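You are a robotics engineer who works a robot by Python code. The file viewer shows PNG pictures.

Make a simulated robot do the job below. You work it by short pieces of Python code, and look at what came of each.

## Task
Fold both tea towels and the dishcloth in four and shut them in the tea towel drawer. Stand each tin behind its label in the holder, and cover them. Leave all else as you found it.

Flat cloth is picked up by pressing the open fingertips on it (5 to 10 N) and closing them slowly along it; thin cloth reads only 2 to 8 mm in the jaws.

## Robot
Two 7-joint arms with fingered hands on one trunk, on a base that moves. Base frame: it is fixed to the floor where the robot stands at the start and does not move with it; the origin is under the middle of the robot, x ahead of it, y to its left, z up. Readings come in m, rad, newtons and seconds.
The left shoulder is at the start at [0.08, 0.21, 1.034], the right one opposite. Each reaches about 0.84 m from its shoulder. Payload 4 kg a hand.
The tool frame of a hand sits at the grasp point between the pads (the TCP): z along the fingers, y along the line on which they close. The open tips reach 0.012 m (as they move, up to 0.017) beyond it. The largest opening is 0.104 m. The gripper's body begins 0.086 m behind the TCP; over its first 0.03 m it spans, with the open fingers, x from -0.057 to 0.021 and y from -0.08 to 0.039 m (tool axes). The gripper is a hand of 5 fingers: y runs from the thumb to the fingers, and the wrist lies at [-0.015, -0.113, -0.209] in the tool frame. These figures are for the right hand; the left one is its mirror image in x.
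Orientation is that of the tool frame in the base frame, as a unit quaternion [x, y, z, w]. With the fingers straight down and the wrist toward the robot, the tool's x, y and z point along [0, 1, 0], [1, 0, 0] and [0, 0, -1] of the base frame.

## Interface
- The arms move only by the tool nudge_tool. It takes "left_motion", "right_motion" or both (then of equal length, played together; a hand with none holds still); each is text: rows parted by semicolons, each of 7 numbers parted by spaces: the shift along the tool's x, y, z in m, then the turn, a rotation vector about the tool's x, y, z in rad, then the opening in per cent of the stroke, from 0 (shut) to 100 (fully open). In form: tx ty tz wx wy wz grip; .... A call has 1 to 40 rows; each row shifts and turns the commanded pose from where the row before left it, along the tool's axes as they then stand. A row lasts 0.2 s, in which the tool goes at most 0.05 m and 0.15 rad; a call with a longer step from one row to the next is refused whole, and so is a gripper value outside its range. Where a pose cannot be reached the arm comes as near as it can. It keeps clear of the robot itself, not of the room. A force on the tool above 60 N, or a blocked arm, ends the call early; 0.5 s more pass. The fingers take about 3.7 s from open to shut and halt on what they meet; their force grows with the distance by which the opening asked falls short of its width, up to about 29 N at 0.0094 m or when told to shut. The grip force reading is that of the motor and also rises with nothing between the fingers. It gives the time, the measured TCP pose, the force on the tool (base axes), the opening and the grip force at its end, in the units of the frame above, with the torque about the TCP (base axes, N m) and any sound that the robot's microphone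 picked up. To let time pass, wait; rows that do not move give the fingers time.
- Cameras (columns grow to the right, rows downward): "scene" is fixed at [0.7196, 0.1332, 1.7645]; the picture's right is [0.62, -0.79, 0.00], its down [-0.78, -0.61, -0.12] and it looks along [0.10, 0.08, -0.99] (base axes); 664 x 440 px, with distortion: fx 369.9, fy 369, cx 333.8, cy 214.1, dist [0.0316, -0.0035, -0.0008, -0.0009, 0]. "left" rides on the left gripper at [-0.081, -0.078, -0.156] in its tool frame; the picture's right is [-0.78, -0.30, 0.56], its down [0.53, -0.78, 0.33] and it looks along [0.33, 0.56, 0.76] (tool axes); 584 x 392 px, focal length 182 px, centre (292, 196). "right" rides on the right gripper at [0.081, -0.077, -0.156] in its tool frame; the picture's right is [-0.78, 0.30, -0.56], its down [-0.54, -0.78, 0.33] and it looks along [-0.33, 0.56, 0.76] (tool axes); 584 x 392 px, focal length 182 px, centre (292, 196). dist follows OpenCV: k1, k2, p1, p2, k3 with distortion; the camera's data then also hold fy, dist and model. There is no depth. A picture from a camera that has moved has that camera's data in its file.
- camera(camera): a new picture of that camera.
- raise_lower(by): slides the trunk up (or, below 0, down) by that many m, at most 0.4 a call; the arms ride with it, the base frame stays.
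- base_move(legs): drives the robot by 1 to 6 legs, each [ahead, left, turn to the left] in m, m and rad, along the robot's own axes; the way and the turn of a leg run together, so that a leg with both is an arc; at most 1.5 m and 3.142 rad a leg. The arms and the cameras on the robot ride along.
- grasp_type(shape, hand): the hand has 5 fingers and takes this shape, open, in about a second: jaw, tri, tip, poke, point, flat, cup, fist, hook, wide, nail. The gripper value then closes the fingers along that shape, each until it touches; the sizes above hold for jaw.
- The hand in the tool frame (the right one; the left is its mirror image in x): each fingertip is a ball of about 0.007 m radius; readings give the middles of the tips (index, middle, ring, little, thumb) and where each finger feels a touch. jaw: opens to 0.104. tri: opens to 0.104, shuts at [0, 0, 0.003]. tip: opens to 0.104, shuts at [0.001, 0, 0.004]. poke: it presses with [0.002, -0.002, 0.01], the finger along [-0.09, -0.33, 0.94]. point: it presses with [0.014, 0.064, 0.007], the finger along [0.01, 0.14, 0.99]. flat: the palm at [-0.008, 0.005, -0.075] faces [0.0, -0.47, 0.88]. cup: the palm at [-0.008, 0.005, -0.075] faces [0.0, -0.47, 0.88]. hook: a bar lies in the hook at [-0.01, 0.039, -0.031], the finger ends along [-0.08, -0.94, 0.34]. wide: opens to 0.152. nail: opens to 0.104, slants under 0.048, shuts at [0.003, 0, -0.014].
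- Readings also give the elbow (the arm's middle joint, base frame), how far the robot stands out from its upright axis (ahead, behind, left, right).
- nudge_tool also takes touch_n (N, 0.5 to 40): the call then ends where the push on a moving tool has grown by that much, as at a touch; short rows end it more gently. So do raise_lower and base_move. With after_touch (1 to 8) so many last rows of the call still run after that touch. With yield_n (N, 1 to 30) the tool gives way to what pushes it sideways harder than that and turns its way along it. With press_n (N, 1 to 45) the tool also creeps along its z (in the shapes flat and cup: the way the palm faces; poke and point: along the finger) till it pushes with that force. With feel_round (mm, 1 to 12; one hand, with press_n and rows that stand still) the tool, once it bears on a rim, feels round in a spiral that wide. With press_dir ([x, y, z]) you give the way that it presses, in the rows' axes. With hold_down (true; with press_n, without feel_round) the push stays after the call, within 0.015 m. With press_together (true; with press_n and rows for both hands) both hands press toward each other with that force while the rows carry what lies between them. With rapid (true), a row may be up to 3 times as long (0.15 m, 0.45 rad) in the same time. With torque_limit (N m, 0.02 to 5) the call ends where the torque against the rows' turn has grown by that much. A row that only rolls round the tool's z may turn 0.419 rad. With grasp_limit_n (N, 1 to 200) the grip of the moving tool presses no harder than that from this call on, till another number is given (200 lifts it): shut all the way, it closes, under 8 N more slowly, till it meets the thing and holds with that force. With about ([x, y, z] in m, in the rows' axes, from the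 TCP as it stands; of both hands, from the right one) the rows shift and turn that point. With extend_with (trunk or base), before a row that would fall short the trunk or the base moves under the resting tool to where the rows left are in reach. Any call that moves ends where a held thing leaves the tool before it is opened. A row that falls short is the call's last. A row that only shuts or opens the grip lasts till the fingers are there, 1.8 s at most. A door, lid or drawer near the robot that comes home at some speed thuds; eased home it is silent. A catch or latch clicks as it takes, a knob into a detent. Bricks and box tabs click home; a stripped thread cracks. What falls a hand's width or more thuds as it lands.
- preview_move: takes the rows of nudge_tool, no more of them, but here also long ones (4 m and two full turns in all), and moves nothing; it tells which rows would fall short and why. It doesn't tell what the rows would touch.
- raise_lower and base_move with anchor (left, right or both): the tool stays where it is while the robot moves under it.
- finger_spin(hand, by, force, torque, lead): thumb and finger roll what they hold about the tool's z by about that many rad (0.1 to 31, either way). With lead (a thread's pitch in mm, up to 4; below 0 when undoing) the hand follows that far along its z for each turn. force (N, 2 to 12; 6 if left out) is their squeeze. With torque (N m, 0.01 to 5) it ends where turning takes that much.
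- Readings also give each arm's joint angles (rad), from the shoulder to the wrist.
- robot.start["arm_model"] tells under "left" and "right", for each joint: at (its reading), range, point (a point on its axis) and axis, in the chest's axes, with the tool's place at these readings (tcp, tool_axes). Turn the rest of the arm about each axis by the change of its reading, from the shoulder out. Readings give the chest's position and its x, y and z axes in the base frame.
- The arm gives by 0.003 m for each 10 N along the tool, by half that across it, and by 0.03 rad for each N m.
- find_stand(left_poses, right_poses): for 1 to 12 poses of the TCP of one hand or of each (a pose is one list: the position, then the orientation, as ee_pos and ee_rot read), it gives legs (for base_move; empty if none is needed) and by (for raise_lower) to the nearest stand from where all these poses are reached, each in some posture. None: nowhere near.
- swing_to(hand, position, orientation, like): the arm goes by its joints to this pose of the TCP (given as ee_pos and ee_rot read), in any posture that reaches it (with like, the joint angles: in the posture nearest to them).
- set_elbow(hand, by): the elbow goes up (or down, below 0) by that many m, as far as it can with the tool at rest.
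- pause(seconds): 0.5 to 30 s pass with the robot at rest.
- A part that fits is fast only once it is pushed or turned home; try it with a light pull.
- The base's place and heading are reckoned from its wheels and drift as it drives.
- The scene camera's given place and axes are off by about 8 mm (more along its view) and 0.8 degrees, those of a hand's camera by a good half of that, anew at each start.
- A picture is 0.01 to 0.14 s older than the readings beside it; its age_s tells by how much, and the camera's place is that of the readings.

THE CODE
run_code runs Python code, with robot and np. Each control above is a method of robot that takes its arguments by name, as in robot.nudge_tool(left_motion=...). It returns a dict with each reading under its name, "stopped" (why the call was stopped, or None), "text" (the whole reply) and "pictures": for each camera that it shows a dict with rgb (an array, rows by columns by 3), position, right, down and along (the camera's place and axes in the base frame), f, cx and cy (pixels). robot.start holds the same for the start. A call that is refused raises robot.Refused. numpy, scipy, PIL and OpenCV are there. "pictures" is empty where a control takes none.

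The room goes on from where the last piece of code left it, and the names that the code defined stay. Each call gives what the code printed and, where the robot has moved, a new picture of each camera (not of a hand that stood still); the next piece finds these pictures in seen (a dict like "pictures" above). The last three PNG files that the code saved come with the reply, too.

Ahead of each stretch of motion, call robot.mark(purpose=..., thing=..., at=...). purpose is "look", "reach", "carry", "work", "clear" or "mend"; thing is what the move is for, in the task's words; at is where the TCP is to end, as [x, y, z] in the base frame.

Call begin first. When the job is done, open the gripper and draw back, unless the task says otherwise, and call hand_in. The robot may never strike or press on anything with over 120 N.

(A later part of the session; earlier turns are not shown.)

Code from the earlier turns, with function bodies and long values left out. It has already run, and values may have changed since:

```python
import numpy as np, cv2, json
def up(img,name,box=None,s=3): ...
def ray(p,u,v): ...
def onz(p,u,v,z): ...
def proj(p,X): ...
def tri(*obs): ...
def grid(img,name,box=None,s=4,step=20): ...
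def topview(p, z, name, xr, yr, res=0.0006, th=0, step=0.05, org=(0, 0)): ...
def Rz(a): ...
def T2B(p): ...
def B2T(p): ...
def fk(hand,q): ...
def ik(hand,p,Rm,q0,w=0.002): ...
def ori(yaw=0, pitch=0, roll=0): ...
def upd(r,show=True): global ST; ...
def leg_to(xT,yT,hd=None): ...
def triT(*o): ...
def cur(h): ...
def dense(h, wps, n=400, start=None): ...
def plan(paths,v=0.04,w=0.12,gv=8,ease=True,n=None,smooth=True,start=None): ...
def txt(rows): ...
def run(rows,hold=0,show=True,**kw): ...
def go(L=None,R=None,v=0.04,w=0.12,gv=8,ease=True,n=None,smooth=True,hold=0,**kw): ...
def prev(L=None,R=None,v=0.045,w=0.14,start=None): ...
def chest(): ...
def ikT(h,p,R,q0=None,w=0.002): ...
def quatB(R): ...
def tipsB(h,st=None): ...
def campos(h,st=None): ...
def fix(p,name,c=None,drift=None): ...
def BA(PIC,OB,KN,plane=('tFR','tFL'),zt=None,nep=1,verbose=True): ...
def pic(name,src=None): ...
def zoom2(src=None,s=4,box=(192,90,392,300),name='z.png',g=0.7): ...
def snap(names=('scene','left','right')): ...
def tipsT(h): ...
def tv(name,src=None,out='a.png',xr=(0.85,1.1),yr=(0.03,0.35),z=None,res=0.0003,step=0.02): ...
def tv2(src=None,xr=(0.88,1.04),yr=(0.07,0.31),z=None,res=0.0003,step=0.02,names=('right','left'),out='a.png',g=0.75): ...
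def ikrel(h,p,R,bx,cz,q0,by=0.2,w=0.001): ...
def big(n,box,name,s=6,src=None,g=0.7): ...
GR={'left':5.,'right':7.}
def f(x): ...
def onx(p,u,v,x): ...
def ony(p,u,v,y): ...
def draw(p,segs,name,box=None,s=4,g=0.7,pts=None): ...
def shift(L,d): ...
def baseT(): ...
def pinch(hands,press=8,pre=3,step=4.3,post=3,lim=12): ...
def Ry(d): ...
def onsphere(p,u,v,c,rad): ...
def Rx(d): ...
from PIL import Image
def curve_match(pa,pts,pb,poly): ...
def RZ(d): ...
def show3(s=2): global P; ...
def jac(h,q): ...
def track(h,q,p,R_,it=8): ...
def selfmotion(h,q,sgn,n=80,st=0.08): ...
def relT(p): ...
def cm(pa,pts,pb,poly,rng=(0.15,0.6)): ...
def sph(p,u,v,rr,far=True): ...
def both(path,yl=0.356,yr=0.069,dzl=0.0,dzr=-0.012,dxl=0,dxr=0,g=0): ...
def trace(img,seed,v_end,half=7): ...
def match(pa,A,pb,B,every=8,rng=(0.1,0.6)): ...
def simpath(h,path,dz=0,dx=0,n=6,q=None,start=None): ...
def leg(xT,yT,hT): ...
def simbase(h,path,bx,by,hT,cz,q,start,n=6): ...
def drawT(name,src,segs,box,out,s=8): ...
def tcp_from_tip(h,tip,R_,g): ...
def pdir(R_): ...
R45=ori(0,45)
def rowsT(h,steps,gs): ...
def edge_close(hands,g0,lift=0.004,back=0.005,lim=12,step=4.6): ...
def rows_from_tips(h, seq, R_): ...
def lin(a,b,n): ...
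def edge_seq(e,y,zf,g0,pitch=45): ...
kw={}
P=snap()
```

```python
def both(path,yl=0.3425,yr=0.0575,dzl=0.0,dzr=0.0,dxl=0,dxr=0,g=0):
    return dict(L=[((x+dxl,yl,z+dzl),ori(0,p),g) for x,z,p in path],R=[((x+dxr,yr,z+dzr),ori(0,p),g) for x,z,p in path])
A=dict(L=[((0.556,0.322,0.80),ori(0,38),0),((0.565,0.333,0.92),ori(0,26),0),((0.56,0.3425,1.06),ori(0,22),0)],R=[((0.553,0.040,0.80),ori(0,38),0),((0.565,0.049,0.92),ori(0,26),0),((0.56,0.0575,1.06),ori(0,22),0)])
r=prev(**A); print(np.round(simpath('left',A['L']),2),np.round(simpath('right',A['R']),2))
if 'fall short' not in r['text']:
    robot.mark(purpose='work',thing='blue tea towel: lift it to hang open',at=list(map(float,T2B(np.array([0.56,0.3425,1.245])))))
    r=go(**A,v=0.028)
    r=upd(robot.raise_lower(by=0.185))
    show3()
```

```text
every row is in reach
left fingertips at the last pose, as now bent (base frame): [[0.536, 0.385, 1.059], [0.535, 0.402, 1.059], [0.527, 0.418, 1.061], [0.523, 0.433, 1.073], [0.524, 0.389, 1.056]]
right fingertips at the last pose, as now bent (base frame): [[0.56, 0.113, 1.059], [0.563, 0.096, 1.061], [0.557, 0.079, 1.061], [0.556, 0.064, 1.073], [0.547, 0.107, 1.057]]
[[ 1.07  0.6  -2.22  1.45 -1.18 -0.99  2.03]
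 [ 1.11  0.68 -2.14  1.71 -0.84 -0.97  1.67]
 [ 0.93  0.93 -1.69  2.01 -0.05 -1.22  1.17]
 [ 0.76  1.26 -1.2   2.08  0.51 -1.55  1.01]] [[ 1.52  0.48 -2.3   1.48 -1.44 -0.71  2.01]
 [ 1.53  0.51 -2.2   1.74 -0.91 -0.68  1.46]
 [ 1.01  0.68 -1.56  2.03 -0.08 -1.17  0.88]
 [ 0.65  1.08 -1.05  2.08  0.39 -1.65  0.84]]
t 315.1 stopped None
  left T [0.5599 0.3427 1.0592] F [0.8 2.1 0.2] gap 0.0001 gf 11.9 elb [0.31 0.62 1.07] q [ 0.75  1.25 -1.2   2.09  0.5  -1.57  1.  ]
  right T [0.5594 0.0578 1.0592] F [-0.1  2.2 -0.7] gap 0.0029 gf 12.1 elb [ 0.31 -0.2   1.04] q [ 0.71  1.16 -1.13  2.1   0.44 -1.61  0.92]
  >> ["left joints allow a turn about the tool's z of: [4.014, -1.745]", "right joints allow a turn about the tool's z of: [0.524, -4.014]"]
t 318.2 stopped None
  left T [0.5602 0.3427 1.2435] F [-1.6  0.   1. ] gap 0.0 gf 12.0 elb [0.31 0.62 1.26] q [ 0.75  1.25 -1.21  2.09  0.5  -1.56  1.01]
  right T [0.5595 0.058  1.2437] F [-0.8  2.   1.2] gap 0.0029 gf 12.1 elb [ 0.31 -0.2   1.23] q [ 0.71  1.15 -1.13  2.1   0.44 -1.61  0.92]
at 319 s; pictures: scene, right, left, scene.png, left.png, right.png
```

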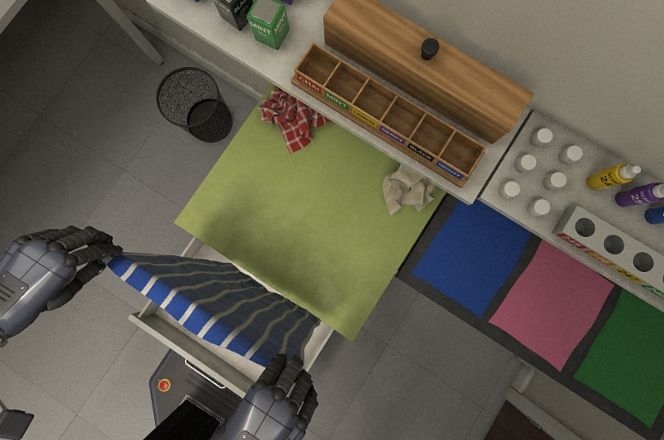

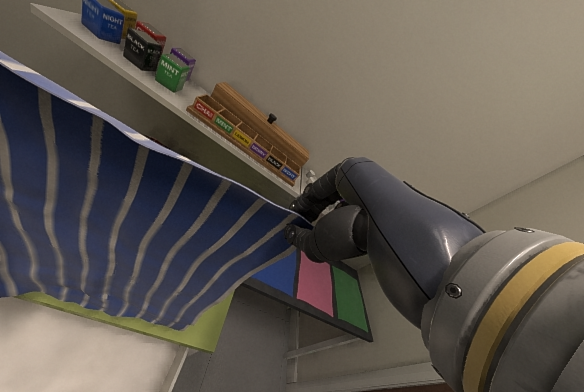

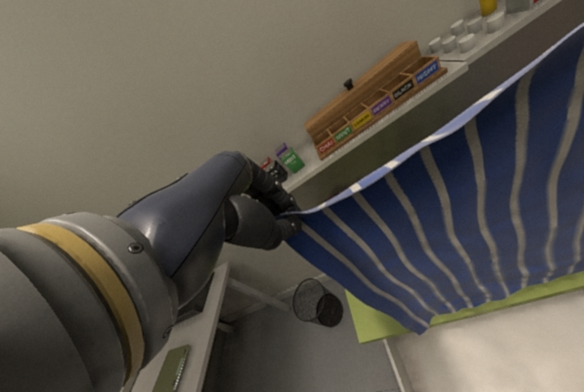

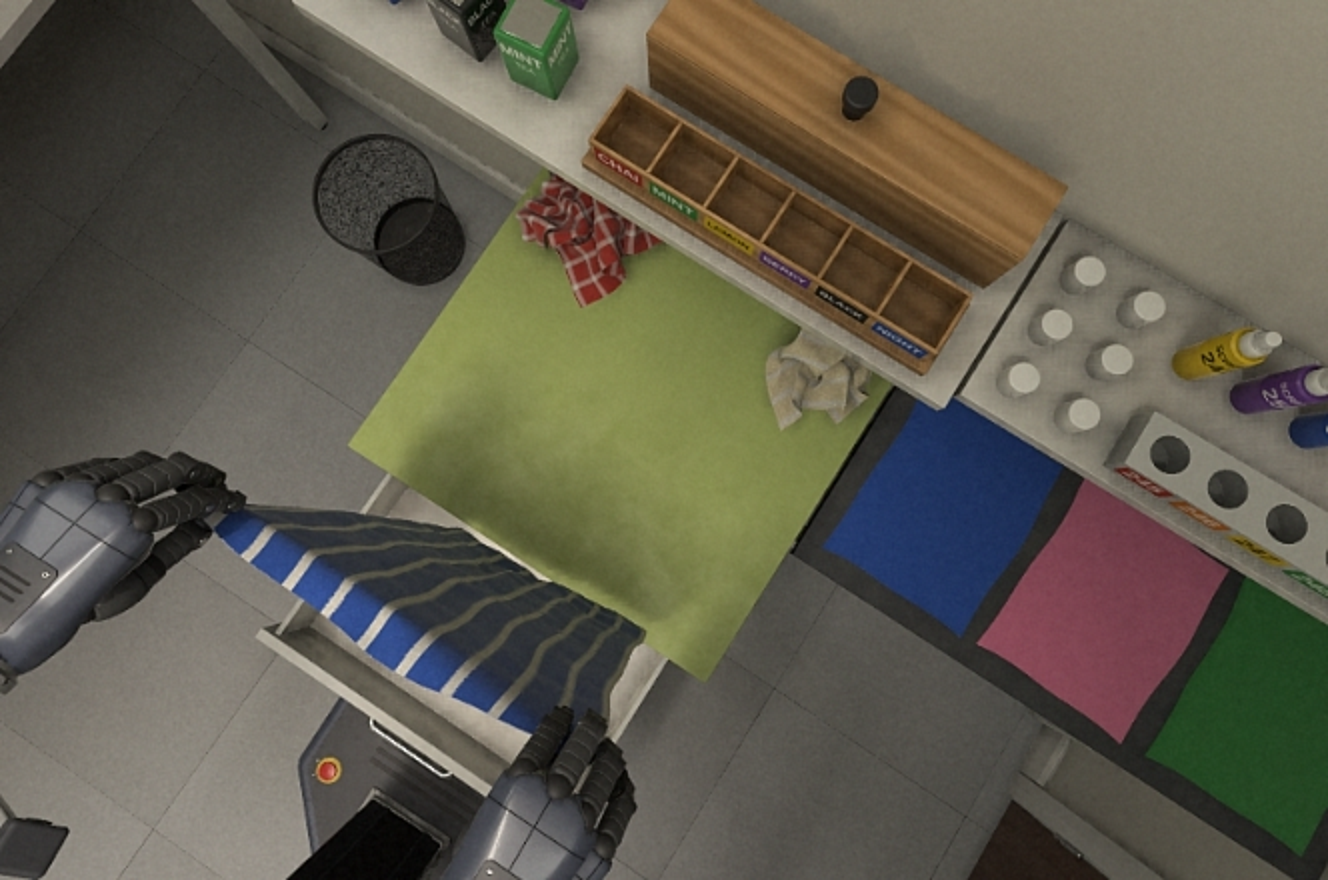

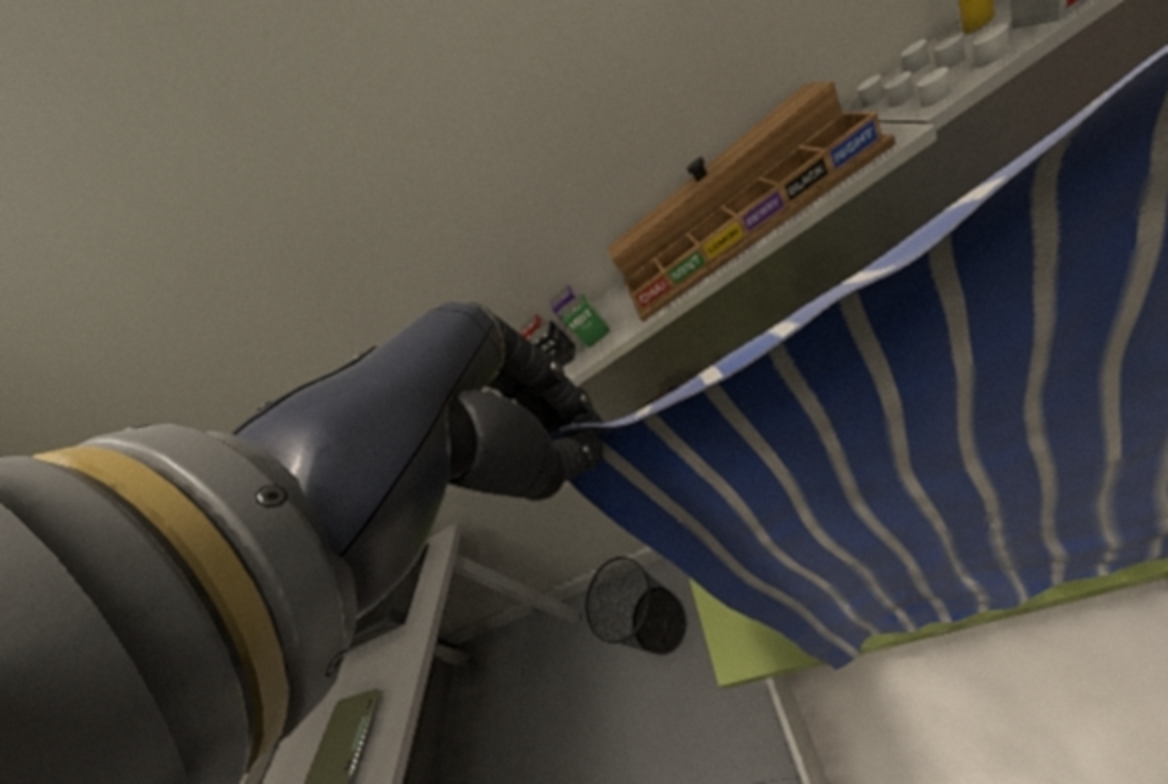

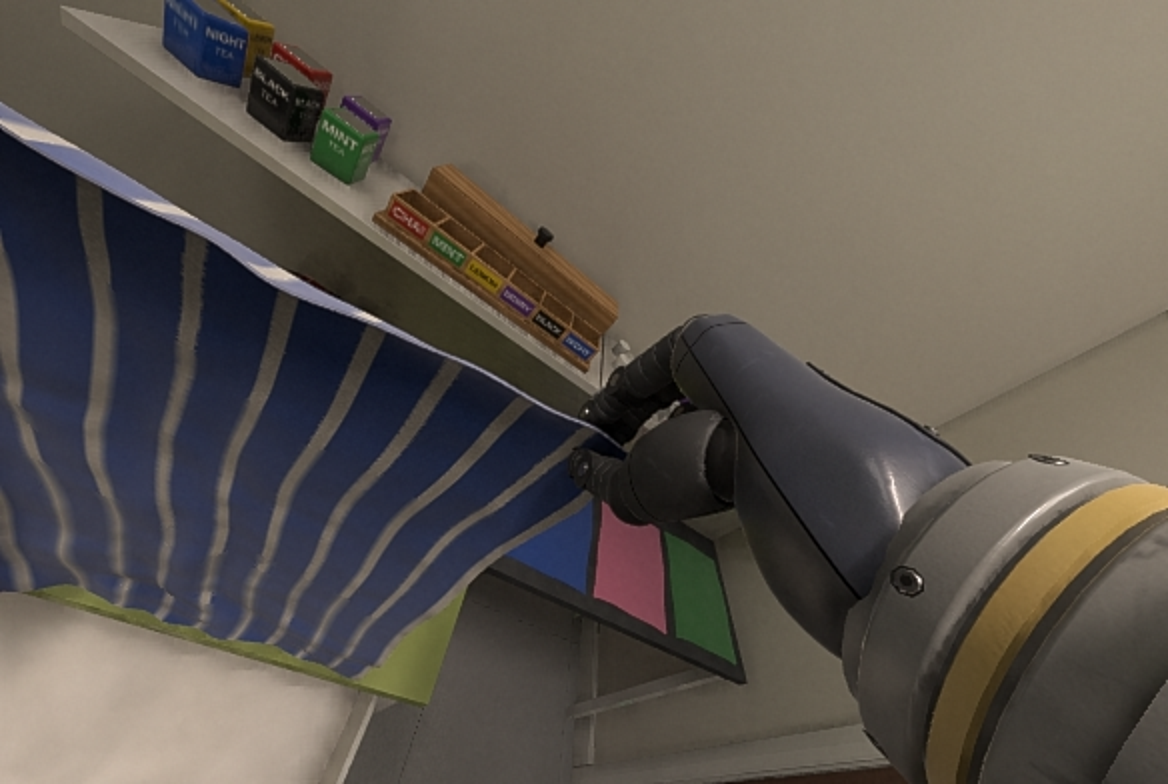

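```python
P=snap()
big('right',(0,270,220,355),'/tmp/a.png',s=5,src=P)
big('left',(380,265,584,345),'/tmp/b.png',s=5,src=P)
big('scene',(190,245,335,345),'/tmp/c.png',s=7,src=P)
```

```text
at 320 s; pictures: a.png, b.png, c.png
```

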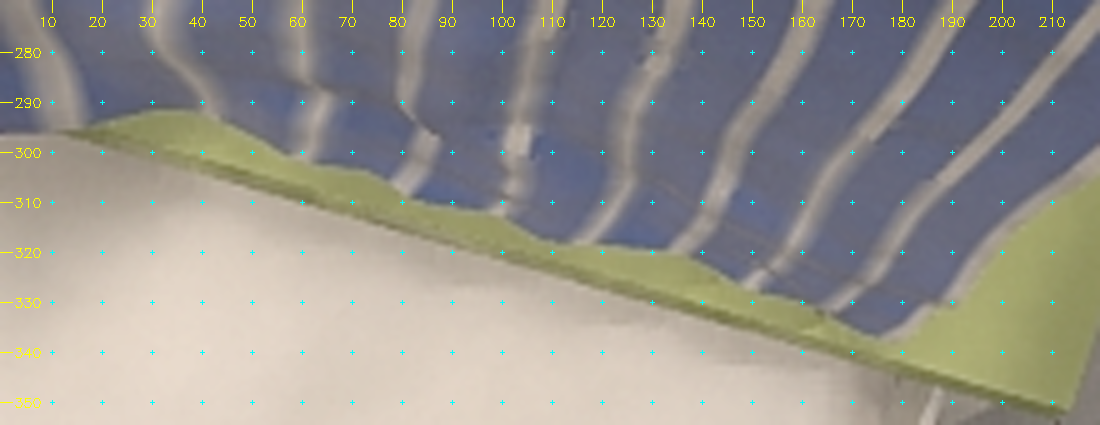

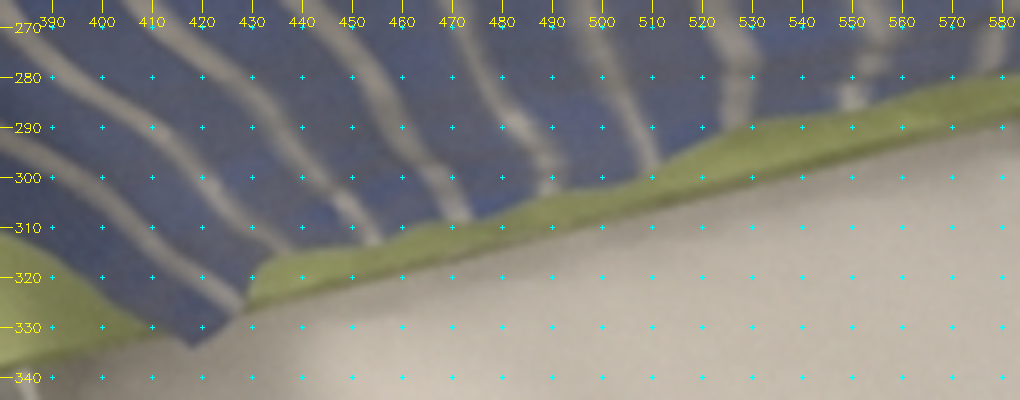

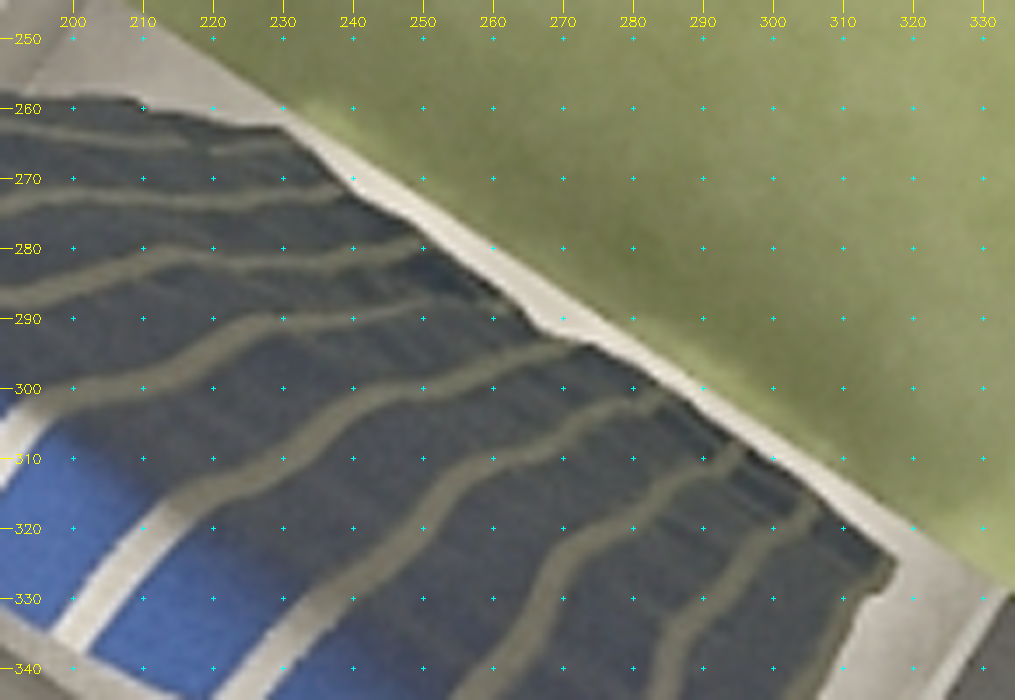

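```python
ps,pl,pr=pic('scene',P),pic('left',P),pic('right',P)
L_=[(427.5,326),(438,315),(454.5,313),(471.5,308.5),(489,303.5),(510.5,298.5),(526.5,289.5),(549.5,286.5),(576.5,279)]
R_=[(13,295.5),(43,293.5),(61.5,302),(80,308.5),(99.5,312),(116,318.5),(135,320),(150,327),(165,331.5)]
for i in range(9): print(i,triT((pl,*L_[i]),(pr,*R_[i])))
```

```text
0 (array([0.5498, 0.3211, 0.7862]), [0.0005, 0.0005])
1 (array([0.5617, 0.2894, 0.7934]), [0.0004, 0.0004])
2 (array([0.5593, 0.2586, 0.7846]), [0.0004, 0.0004])
3 (array([0.5573, 0.2261, 0.7882]), [0.001, 0.001])
4 (array([0.5583, 0.1943, 0.7905]), [0.0004, 0.0004])
5 (array([0.5531, 0.1613, 0.8035]), [0.0001, 0.0001])
6 (array([0.5604, 0.1294, 0.7985]), [0.0003, 0.0003])
7 (array([0.5597, 0.0946, 0.7816]), [0.0, 0.0])
8 (array([0.5543, 0.0641, 0.8036]), [0.0, 0.0])
at 320 s; pictures: none, as the robot has not moved
```

```python
YL,YR=0.3495,0.0655
A=both([(0.54,1.215,21),(0.545,1.185,20),(0.585,1.183,19),(0.622,1.18,18),(0.65,1.14,16)],yl=YL,yr=YR)
r=prev(**A)
if 'fall short' not in r['text']:
    robot.mark(purpose='work',thing='blue tea towel: first fold',at=list(map(float,T2B(np.array([0.65,YL,1.14])))))
    r=go(**A,v=0.02)
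    r=upd(robot.base_move(legs=[leg(0.11,0.23,-15)],anchor='both')); print(baseT())
    P=snap()
    tv('scene',P,'/tmp/a.png',xr=(0.45,0.85),yr=(-0.02,0.45),z=0.745,res=0.0005)
    for k in ['left','right']:
        im=Image.fromarray(P[k]['rgb']); im=im.resize((im.width*2,im.height*2),Image.BICUBIC); im.save(f'/tmp/{k}.png')
```

```text
every row is in reach
left fingertips at the last pose, as now bent (base frame): [[0.626, 0.401, 1.14], [0.624, 0.417, 1.14], [0.616, 0.433, 1.142], [0.613, 0.448, 1.154], [0.614, 0.405, 1.139]]
right fingertips at the last pose, as now bent (base frame): [[0.649, 0.129, 1.139], [0.651, 0.112, 1.141], [0.646, 0.094, 1.142], [0.647, 0.079, 1.154], [0.636, 0.122, 1.139]]
t 324.0 stopped None
  left T [0.6499 0.3499 1.141 ] F [0.2 0.7 2.3] gap 0.0 gf 11.1 elb [0.31 0.6  1.23] q [ 0.7   1.13 -1.34  1.68  0.43 -1.22  0.91]
  right T [0.649  0.0651 1.1408] F [-0.9  2.6  0.5] gap 0.0029 gf 12.1 elb [ 0.31 -0.18  1.2 ] q [ 0.63  1.04 -1.24  1.68  0.35 -1.28  0.86]
  >> ["left joints allow a turn about the tool's z of: [3.316, -2.443]", "right joints allow a turn about the tool's z of: [2.443, -3.316]"]
t 327.1 stopped None
  left T [0.6511 0.3504 1.1415] F [ 0.3 -0.2  0.4] gap 0.0 gf 12.0 elb [0.38 0.62 1.2 ] q [ 1.18  1.   -1.48  2.16  0.3  -1.48  1.02]
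  right T [0.6488 0.0656 1.1412] F [0.7 2.2 0.6] gap 0.0029 gf 12.4 elb [ 0.31 -0.17  1.2 ] q [ 0.45  1.04 -1.29  1.76  0.38 -1.29  0.86]
(array([0.1136, 0.2351]), np.float64(-15.436119430815054))
at 328 s; pictures: scene, right, left, a.png, left.png, right.png
```

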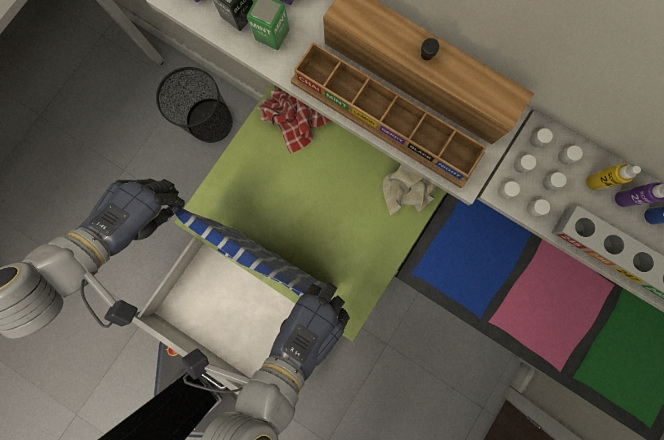

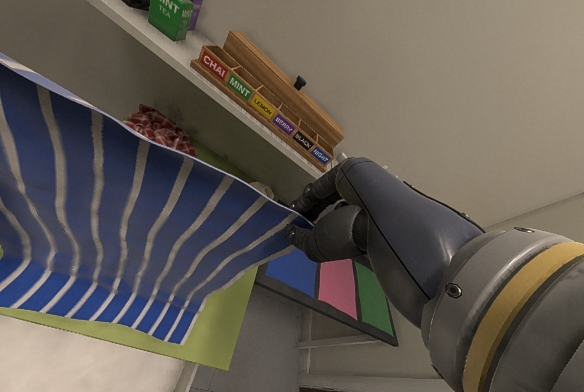

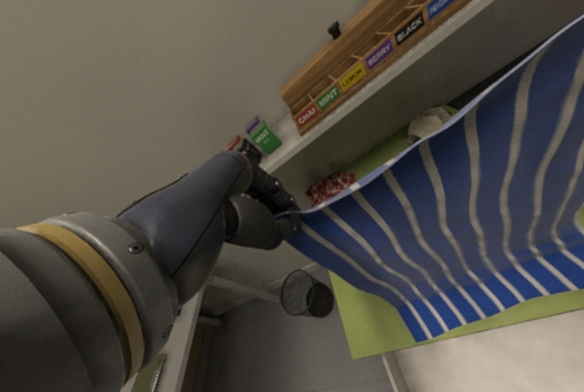

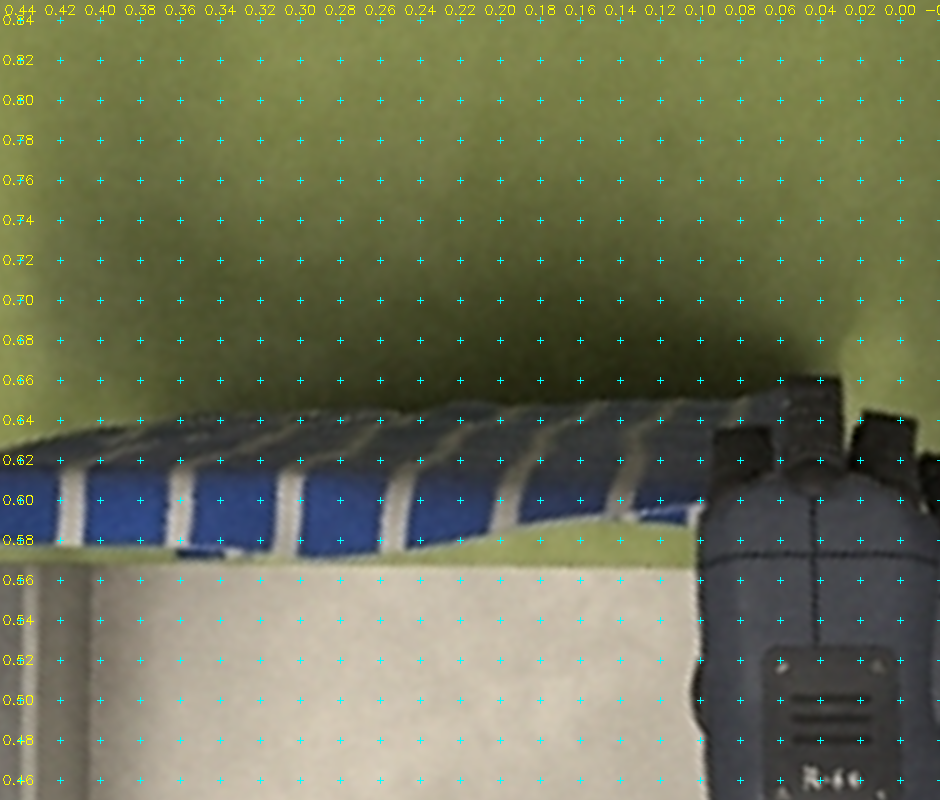

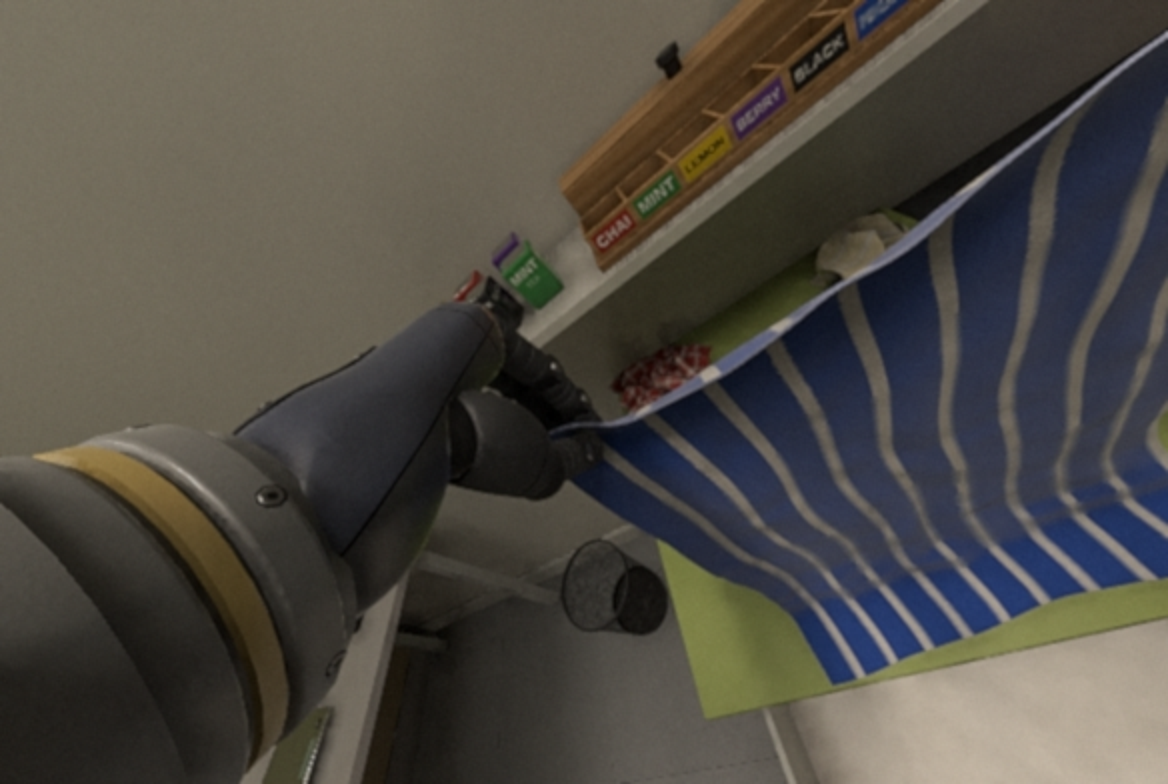

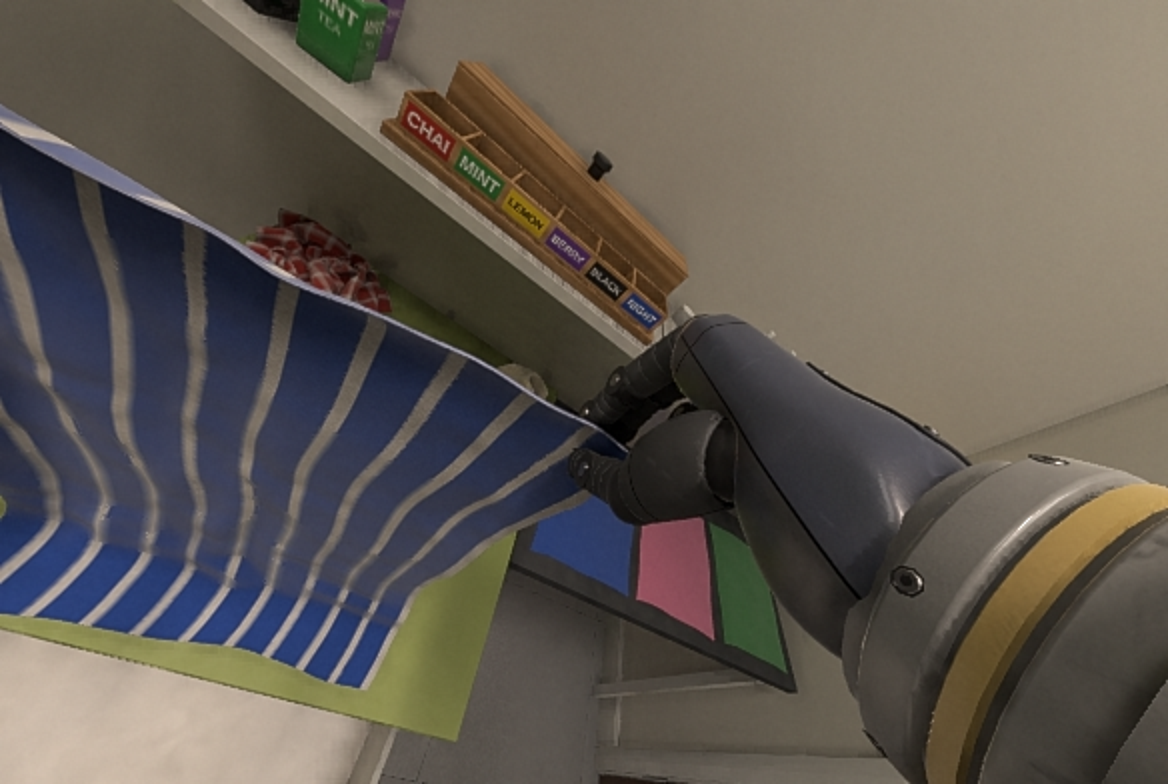

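```python
ps,pl,pr=pic('scene',P),pic('left',P),pic('right',P)
print('table',B2T(onz(pl,352.5,359,0.741)),B2T(onz(pr,228.5,370.5,0.741)))
print('hem',[np.round(B2T(onz(pl,u,v,0.744)),3) for u,v in [(417,342),(483,318),(503,310)]],[np.round(B2T(onz(pr,u,v,0.744)),3) for u,v in [(68,317),(91,320),(182,344)]])
A=both([(0.695,1.088,13),(0.75,1.033,13),(0.788,0.985,16),(0.765,0.935,16),(0.705,0.872,17),(0.657,0.822,22),(0.63,0.795,26)],yl=YL,yr=YR)
r=prev(**A)
if 'fall short' not in r['text']:
    r=go(**A,v=0.024,hold=1)
    P=snap()
    tv('scene',P,'/tmp/a.png',xr=(0.45,0.85),yr=(-0.02,0.45),z=0.745,res=0.0005)
    for k in ['left','right']:
        im=Image.fromarray(P[k]['rgb']); im=im.resize((im.width*2,im.height*2),Image.BICUBIC); im.save(f'/tmp/{k}.png')
```

```text
table [0.5683 0.5053 0.741 ] [ 0.5568 -0.0839  0.741 ]
hem [array([0.569, 0.357, 0.744]), array([0.578, 0.233, 0.744]), array([0.581, 0.199, 0.744])] [array([0.578, 0.23 , 0.744]), array([0.581, 0.199, 0.744]), array([0.58 , 0.035, 0.744])]
every row is in reach
left fingertips at the last pose, as now bent (base frame): [[0.607, 0.399, 0.796], [0.604, 0.415, 0.795], [0.596, 0.43, 0.796], [0.591, 0.446, 0.808], [0.595, 0.403, 0.792]]
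right fingertips at the last pose, as now bent (base frame): [[0.631, 0.127, 0.794], [0.633, 0.11, 0.796], [0.628, 0.093, 0.796], [0.626, 0.077, 0.808], [0.619, 0.121, 0.792]]
t 333.1 stopped None
  left T [0.6296 0.3491 0.7952] F [ 0.2 -0.5  0.8] gap 0.0 gf 12.1 elb [0.26 0.55 1.09] q [ 1.61  0.44 -2.32  1.23 -1.18 -0.69  1.99]
  right T [0.6301 0.065  0.7944] F [2.4 1.6 1.7] gap 0.0029 gf 12.1 elb [ 0.18 -0.05  1.07] q [ 0.33  0.28 -1.12  0.9  -1.35 -0.31  1.82]
  >> ["left joints allow a turn about the tool's z of: [1.571, -1.222]", "right joints allow a turn about the tool's z of: [2.443, -1.047]"]
at 334 s; pictures: scene, right, left, a.png, left.png, right.png
```

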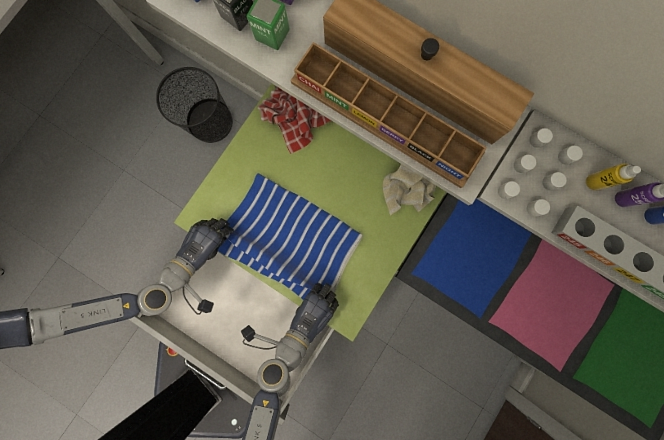

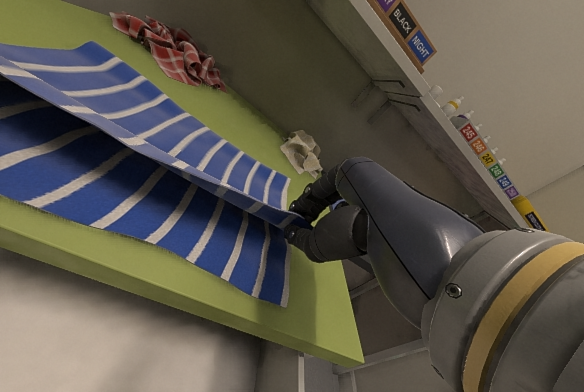

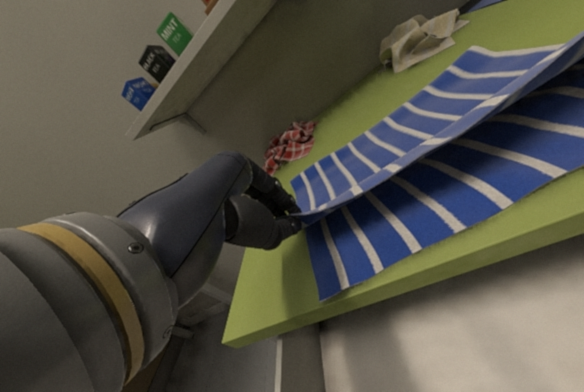

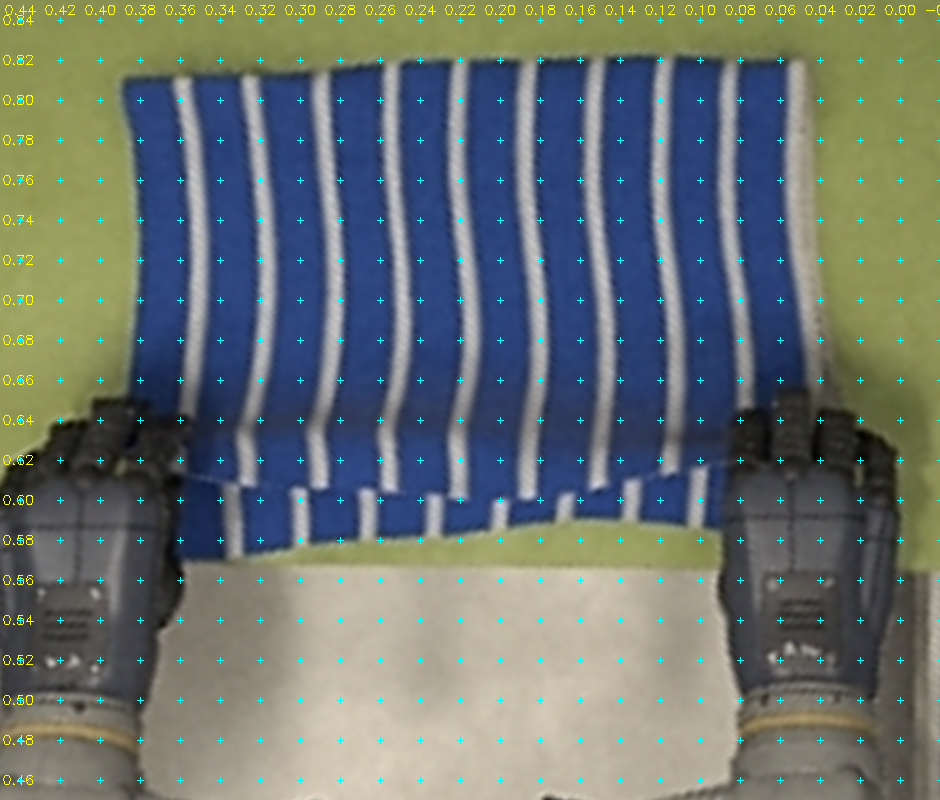

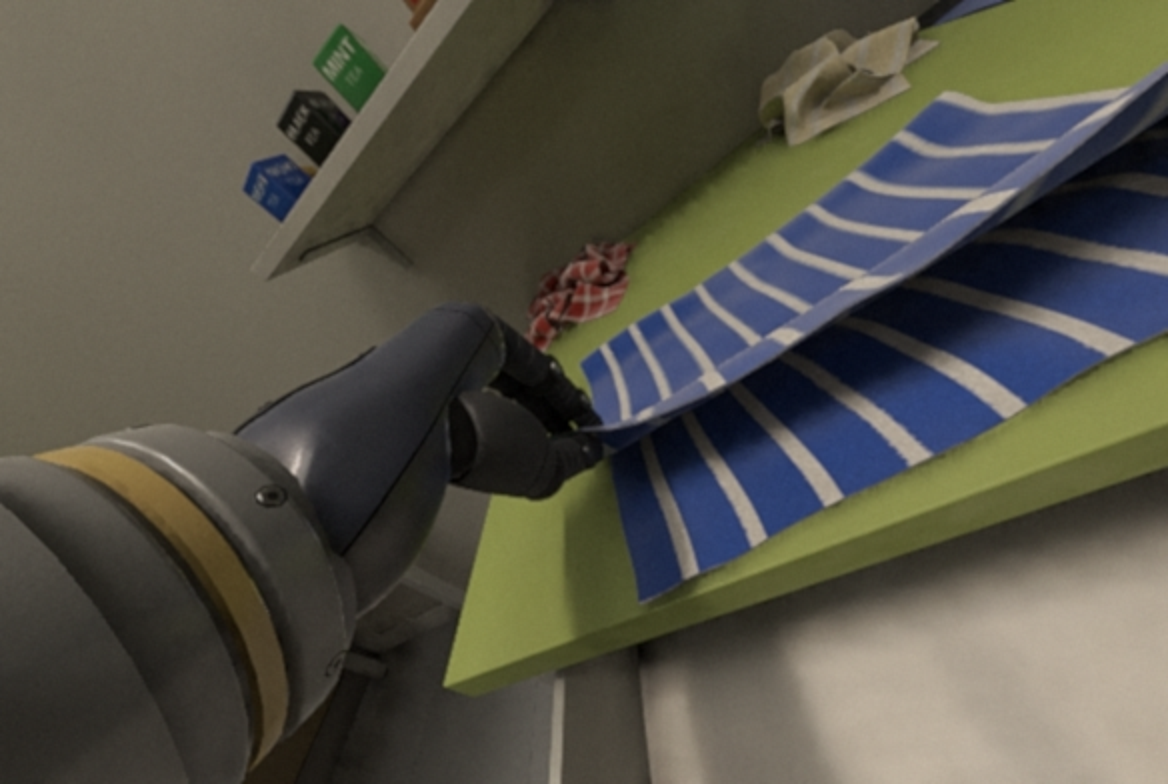

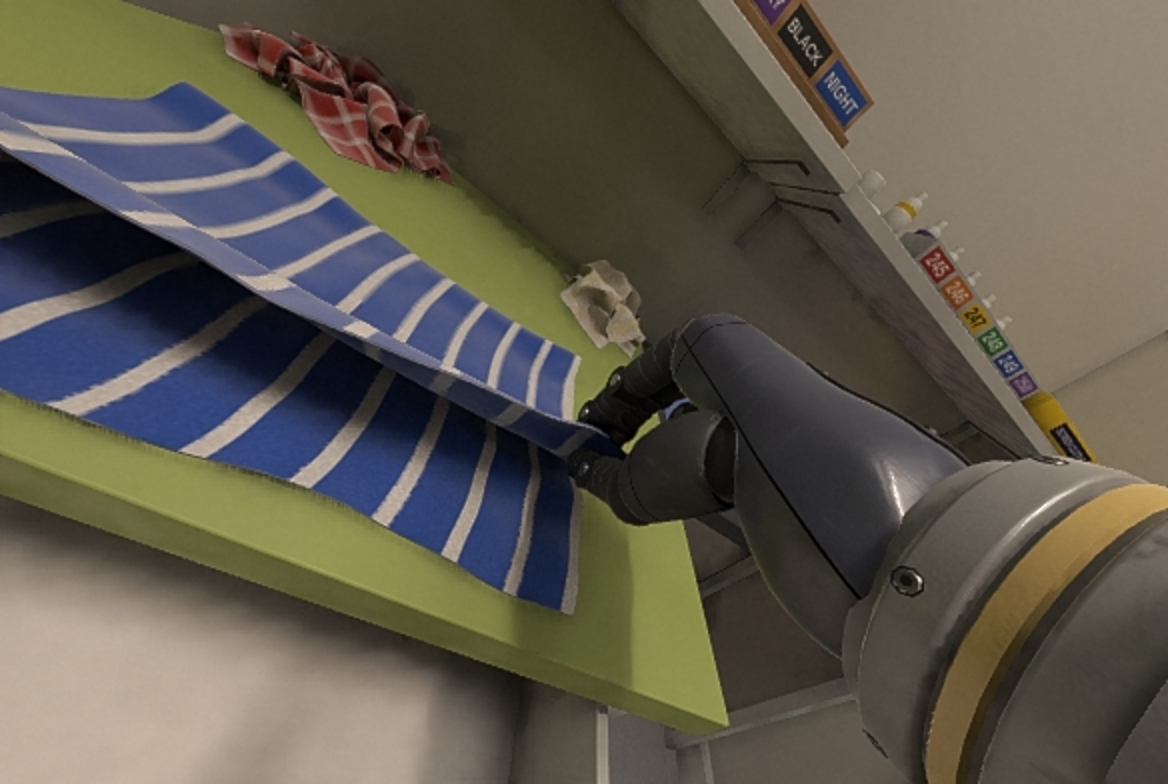

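```python
L=[((0.607,0.343,0.776),ori(0,28),0),((0.590,0.338,0.762),ori(0,30),0)]
R=[((0.615,0.060,0.776),ori(0,30),0),((0.602,0.055,0.762),ori(0,33),0)]
L2=[((0.590,0.338,0.767),ori(0,30),20),((0.572,0.338,0.778),ori(0,27),24),((0.575,0.335,0.83),ori(-12,14),36)]
R2=[((0.602,0.055,0.767),ori(0,33),20),((0.578,0.057,0.777),ori(0,33),24),((0.55,0.09,0.81),ori(3,35),40)]
r=prev(L=L+L2,R=R+R2)
if 'fall short' not in r['text']:
    r=go(L=L,R=R,v=0.014,w=0.08)
    robot.mark(purpose='clear',thing='blue tea towel',at=list(map(float,T2B(np.array([0.575,0.335,0.83])))))
    r=go(L=L2,R=R2,v=0.02,gv=6)
    r=upd(robot.raise_lower(by=-0.18,anchor='both'))
    P=snap()
    tv('scene',P,'/tmp/a.png',xr=(0.5,0.85),yr=(-0.02,0.45),z=0.745,res=0.0005)
    for k in ['left','right']:
        im=Image.fromarray(P[k]['rgb']); im=im.resize((im.width*2,im.height*2),Image.BICUBIC); im.save(f'/tmp/{k}.png')
```

```text
every row is in reach
left fingertips at the last pose, as now bent (base frame): [[0.551, 0.378, 0.828], [0.553, 0.394, 0.828], [0.549, 0.411, 0.83], [0.55, 0.427, 0.843], [0.541, 0.384, 0.827]]
right fingertips at the last pose, as now bent (base frame): [[0.548, 0.145, 0.811], [0.551, 0.128, 0.813], [0.547, 0.111, 0.812], [0.544, 0.095, 0.823], [0.537, 0.139, 0.807]]
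t 335.4 stopped None
  left T [0.59   0.3382 0.7618] F [-0.3  1.2  1.7] gap 0.0 gf 12.0 elb [0.27 0.55 1.09] q [ 1.54  0.41 -2.49  1.07 -1.32 -0.89  2.29]
  right T [0.6021 0.0549 0.762 ] F [1.8 2.1 2.7] gap 0.0029 gf 11.9 elb [ 0.19 -0.06  1.07] q [ 0.41  0.3  -1.4   0.71 -1.9  -0.55  2.54]
  >> ["left joints allow a turn about the tool's z of: [1.745, -1.571]", "right joints allow a turn about the tool's z of: [3.316, -1.571]"]
t 337.7 stopped None
  left T [0.5748 0.3349 0.8298] F [-1.1  0.9 -0.4] gap 0.0367 gf 0.0 elb [0.32 0.62 1.16] q [ 1.44  0.78 -2.47  1.58 -0.62 -0.74  1.73]
  right T [0.5499 0.0899 0.8101] F [ 2.9  0.5 -0.4] gap 0.0391 gf 0.1 elb [ 0.11 -0.07  1.07] q [ 1.4   0.21 -2.26  1.11 -1.86 -0.49  2.26]
  >> ["left joints allow a turn about the tool's z of: [5.411, -1.745]", "right joints allow a turn about the tool's z of: [2.618, -1.92]"]
t 341.0 stopped None
  left T [0.5754 0.3347 0.8301] F [-1.5  1.2  0.4] gap 0.0367 gf 0.3 elb [0.35 0.67 1.06] q [ 1.39  1.12 -2.24  2.16 -0.11 -1.04  1.44]
  right T [0.5503 0.0893 0.8112] F [1.2 1.8 0.8] gap 0.0391 gf 0.1 elb [ 0.09 -0.11  0.9 ] q [ 1.54  0.38 -2.36  1.82 -0.77 -0.6   1.12]
at 341 s; pictures: scene, right, left, a.png, left.png, right.png
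```

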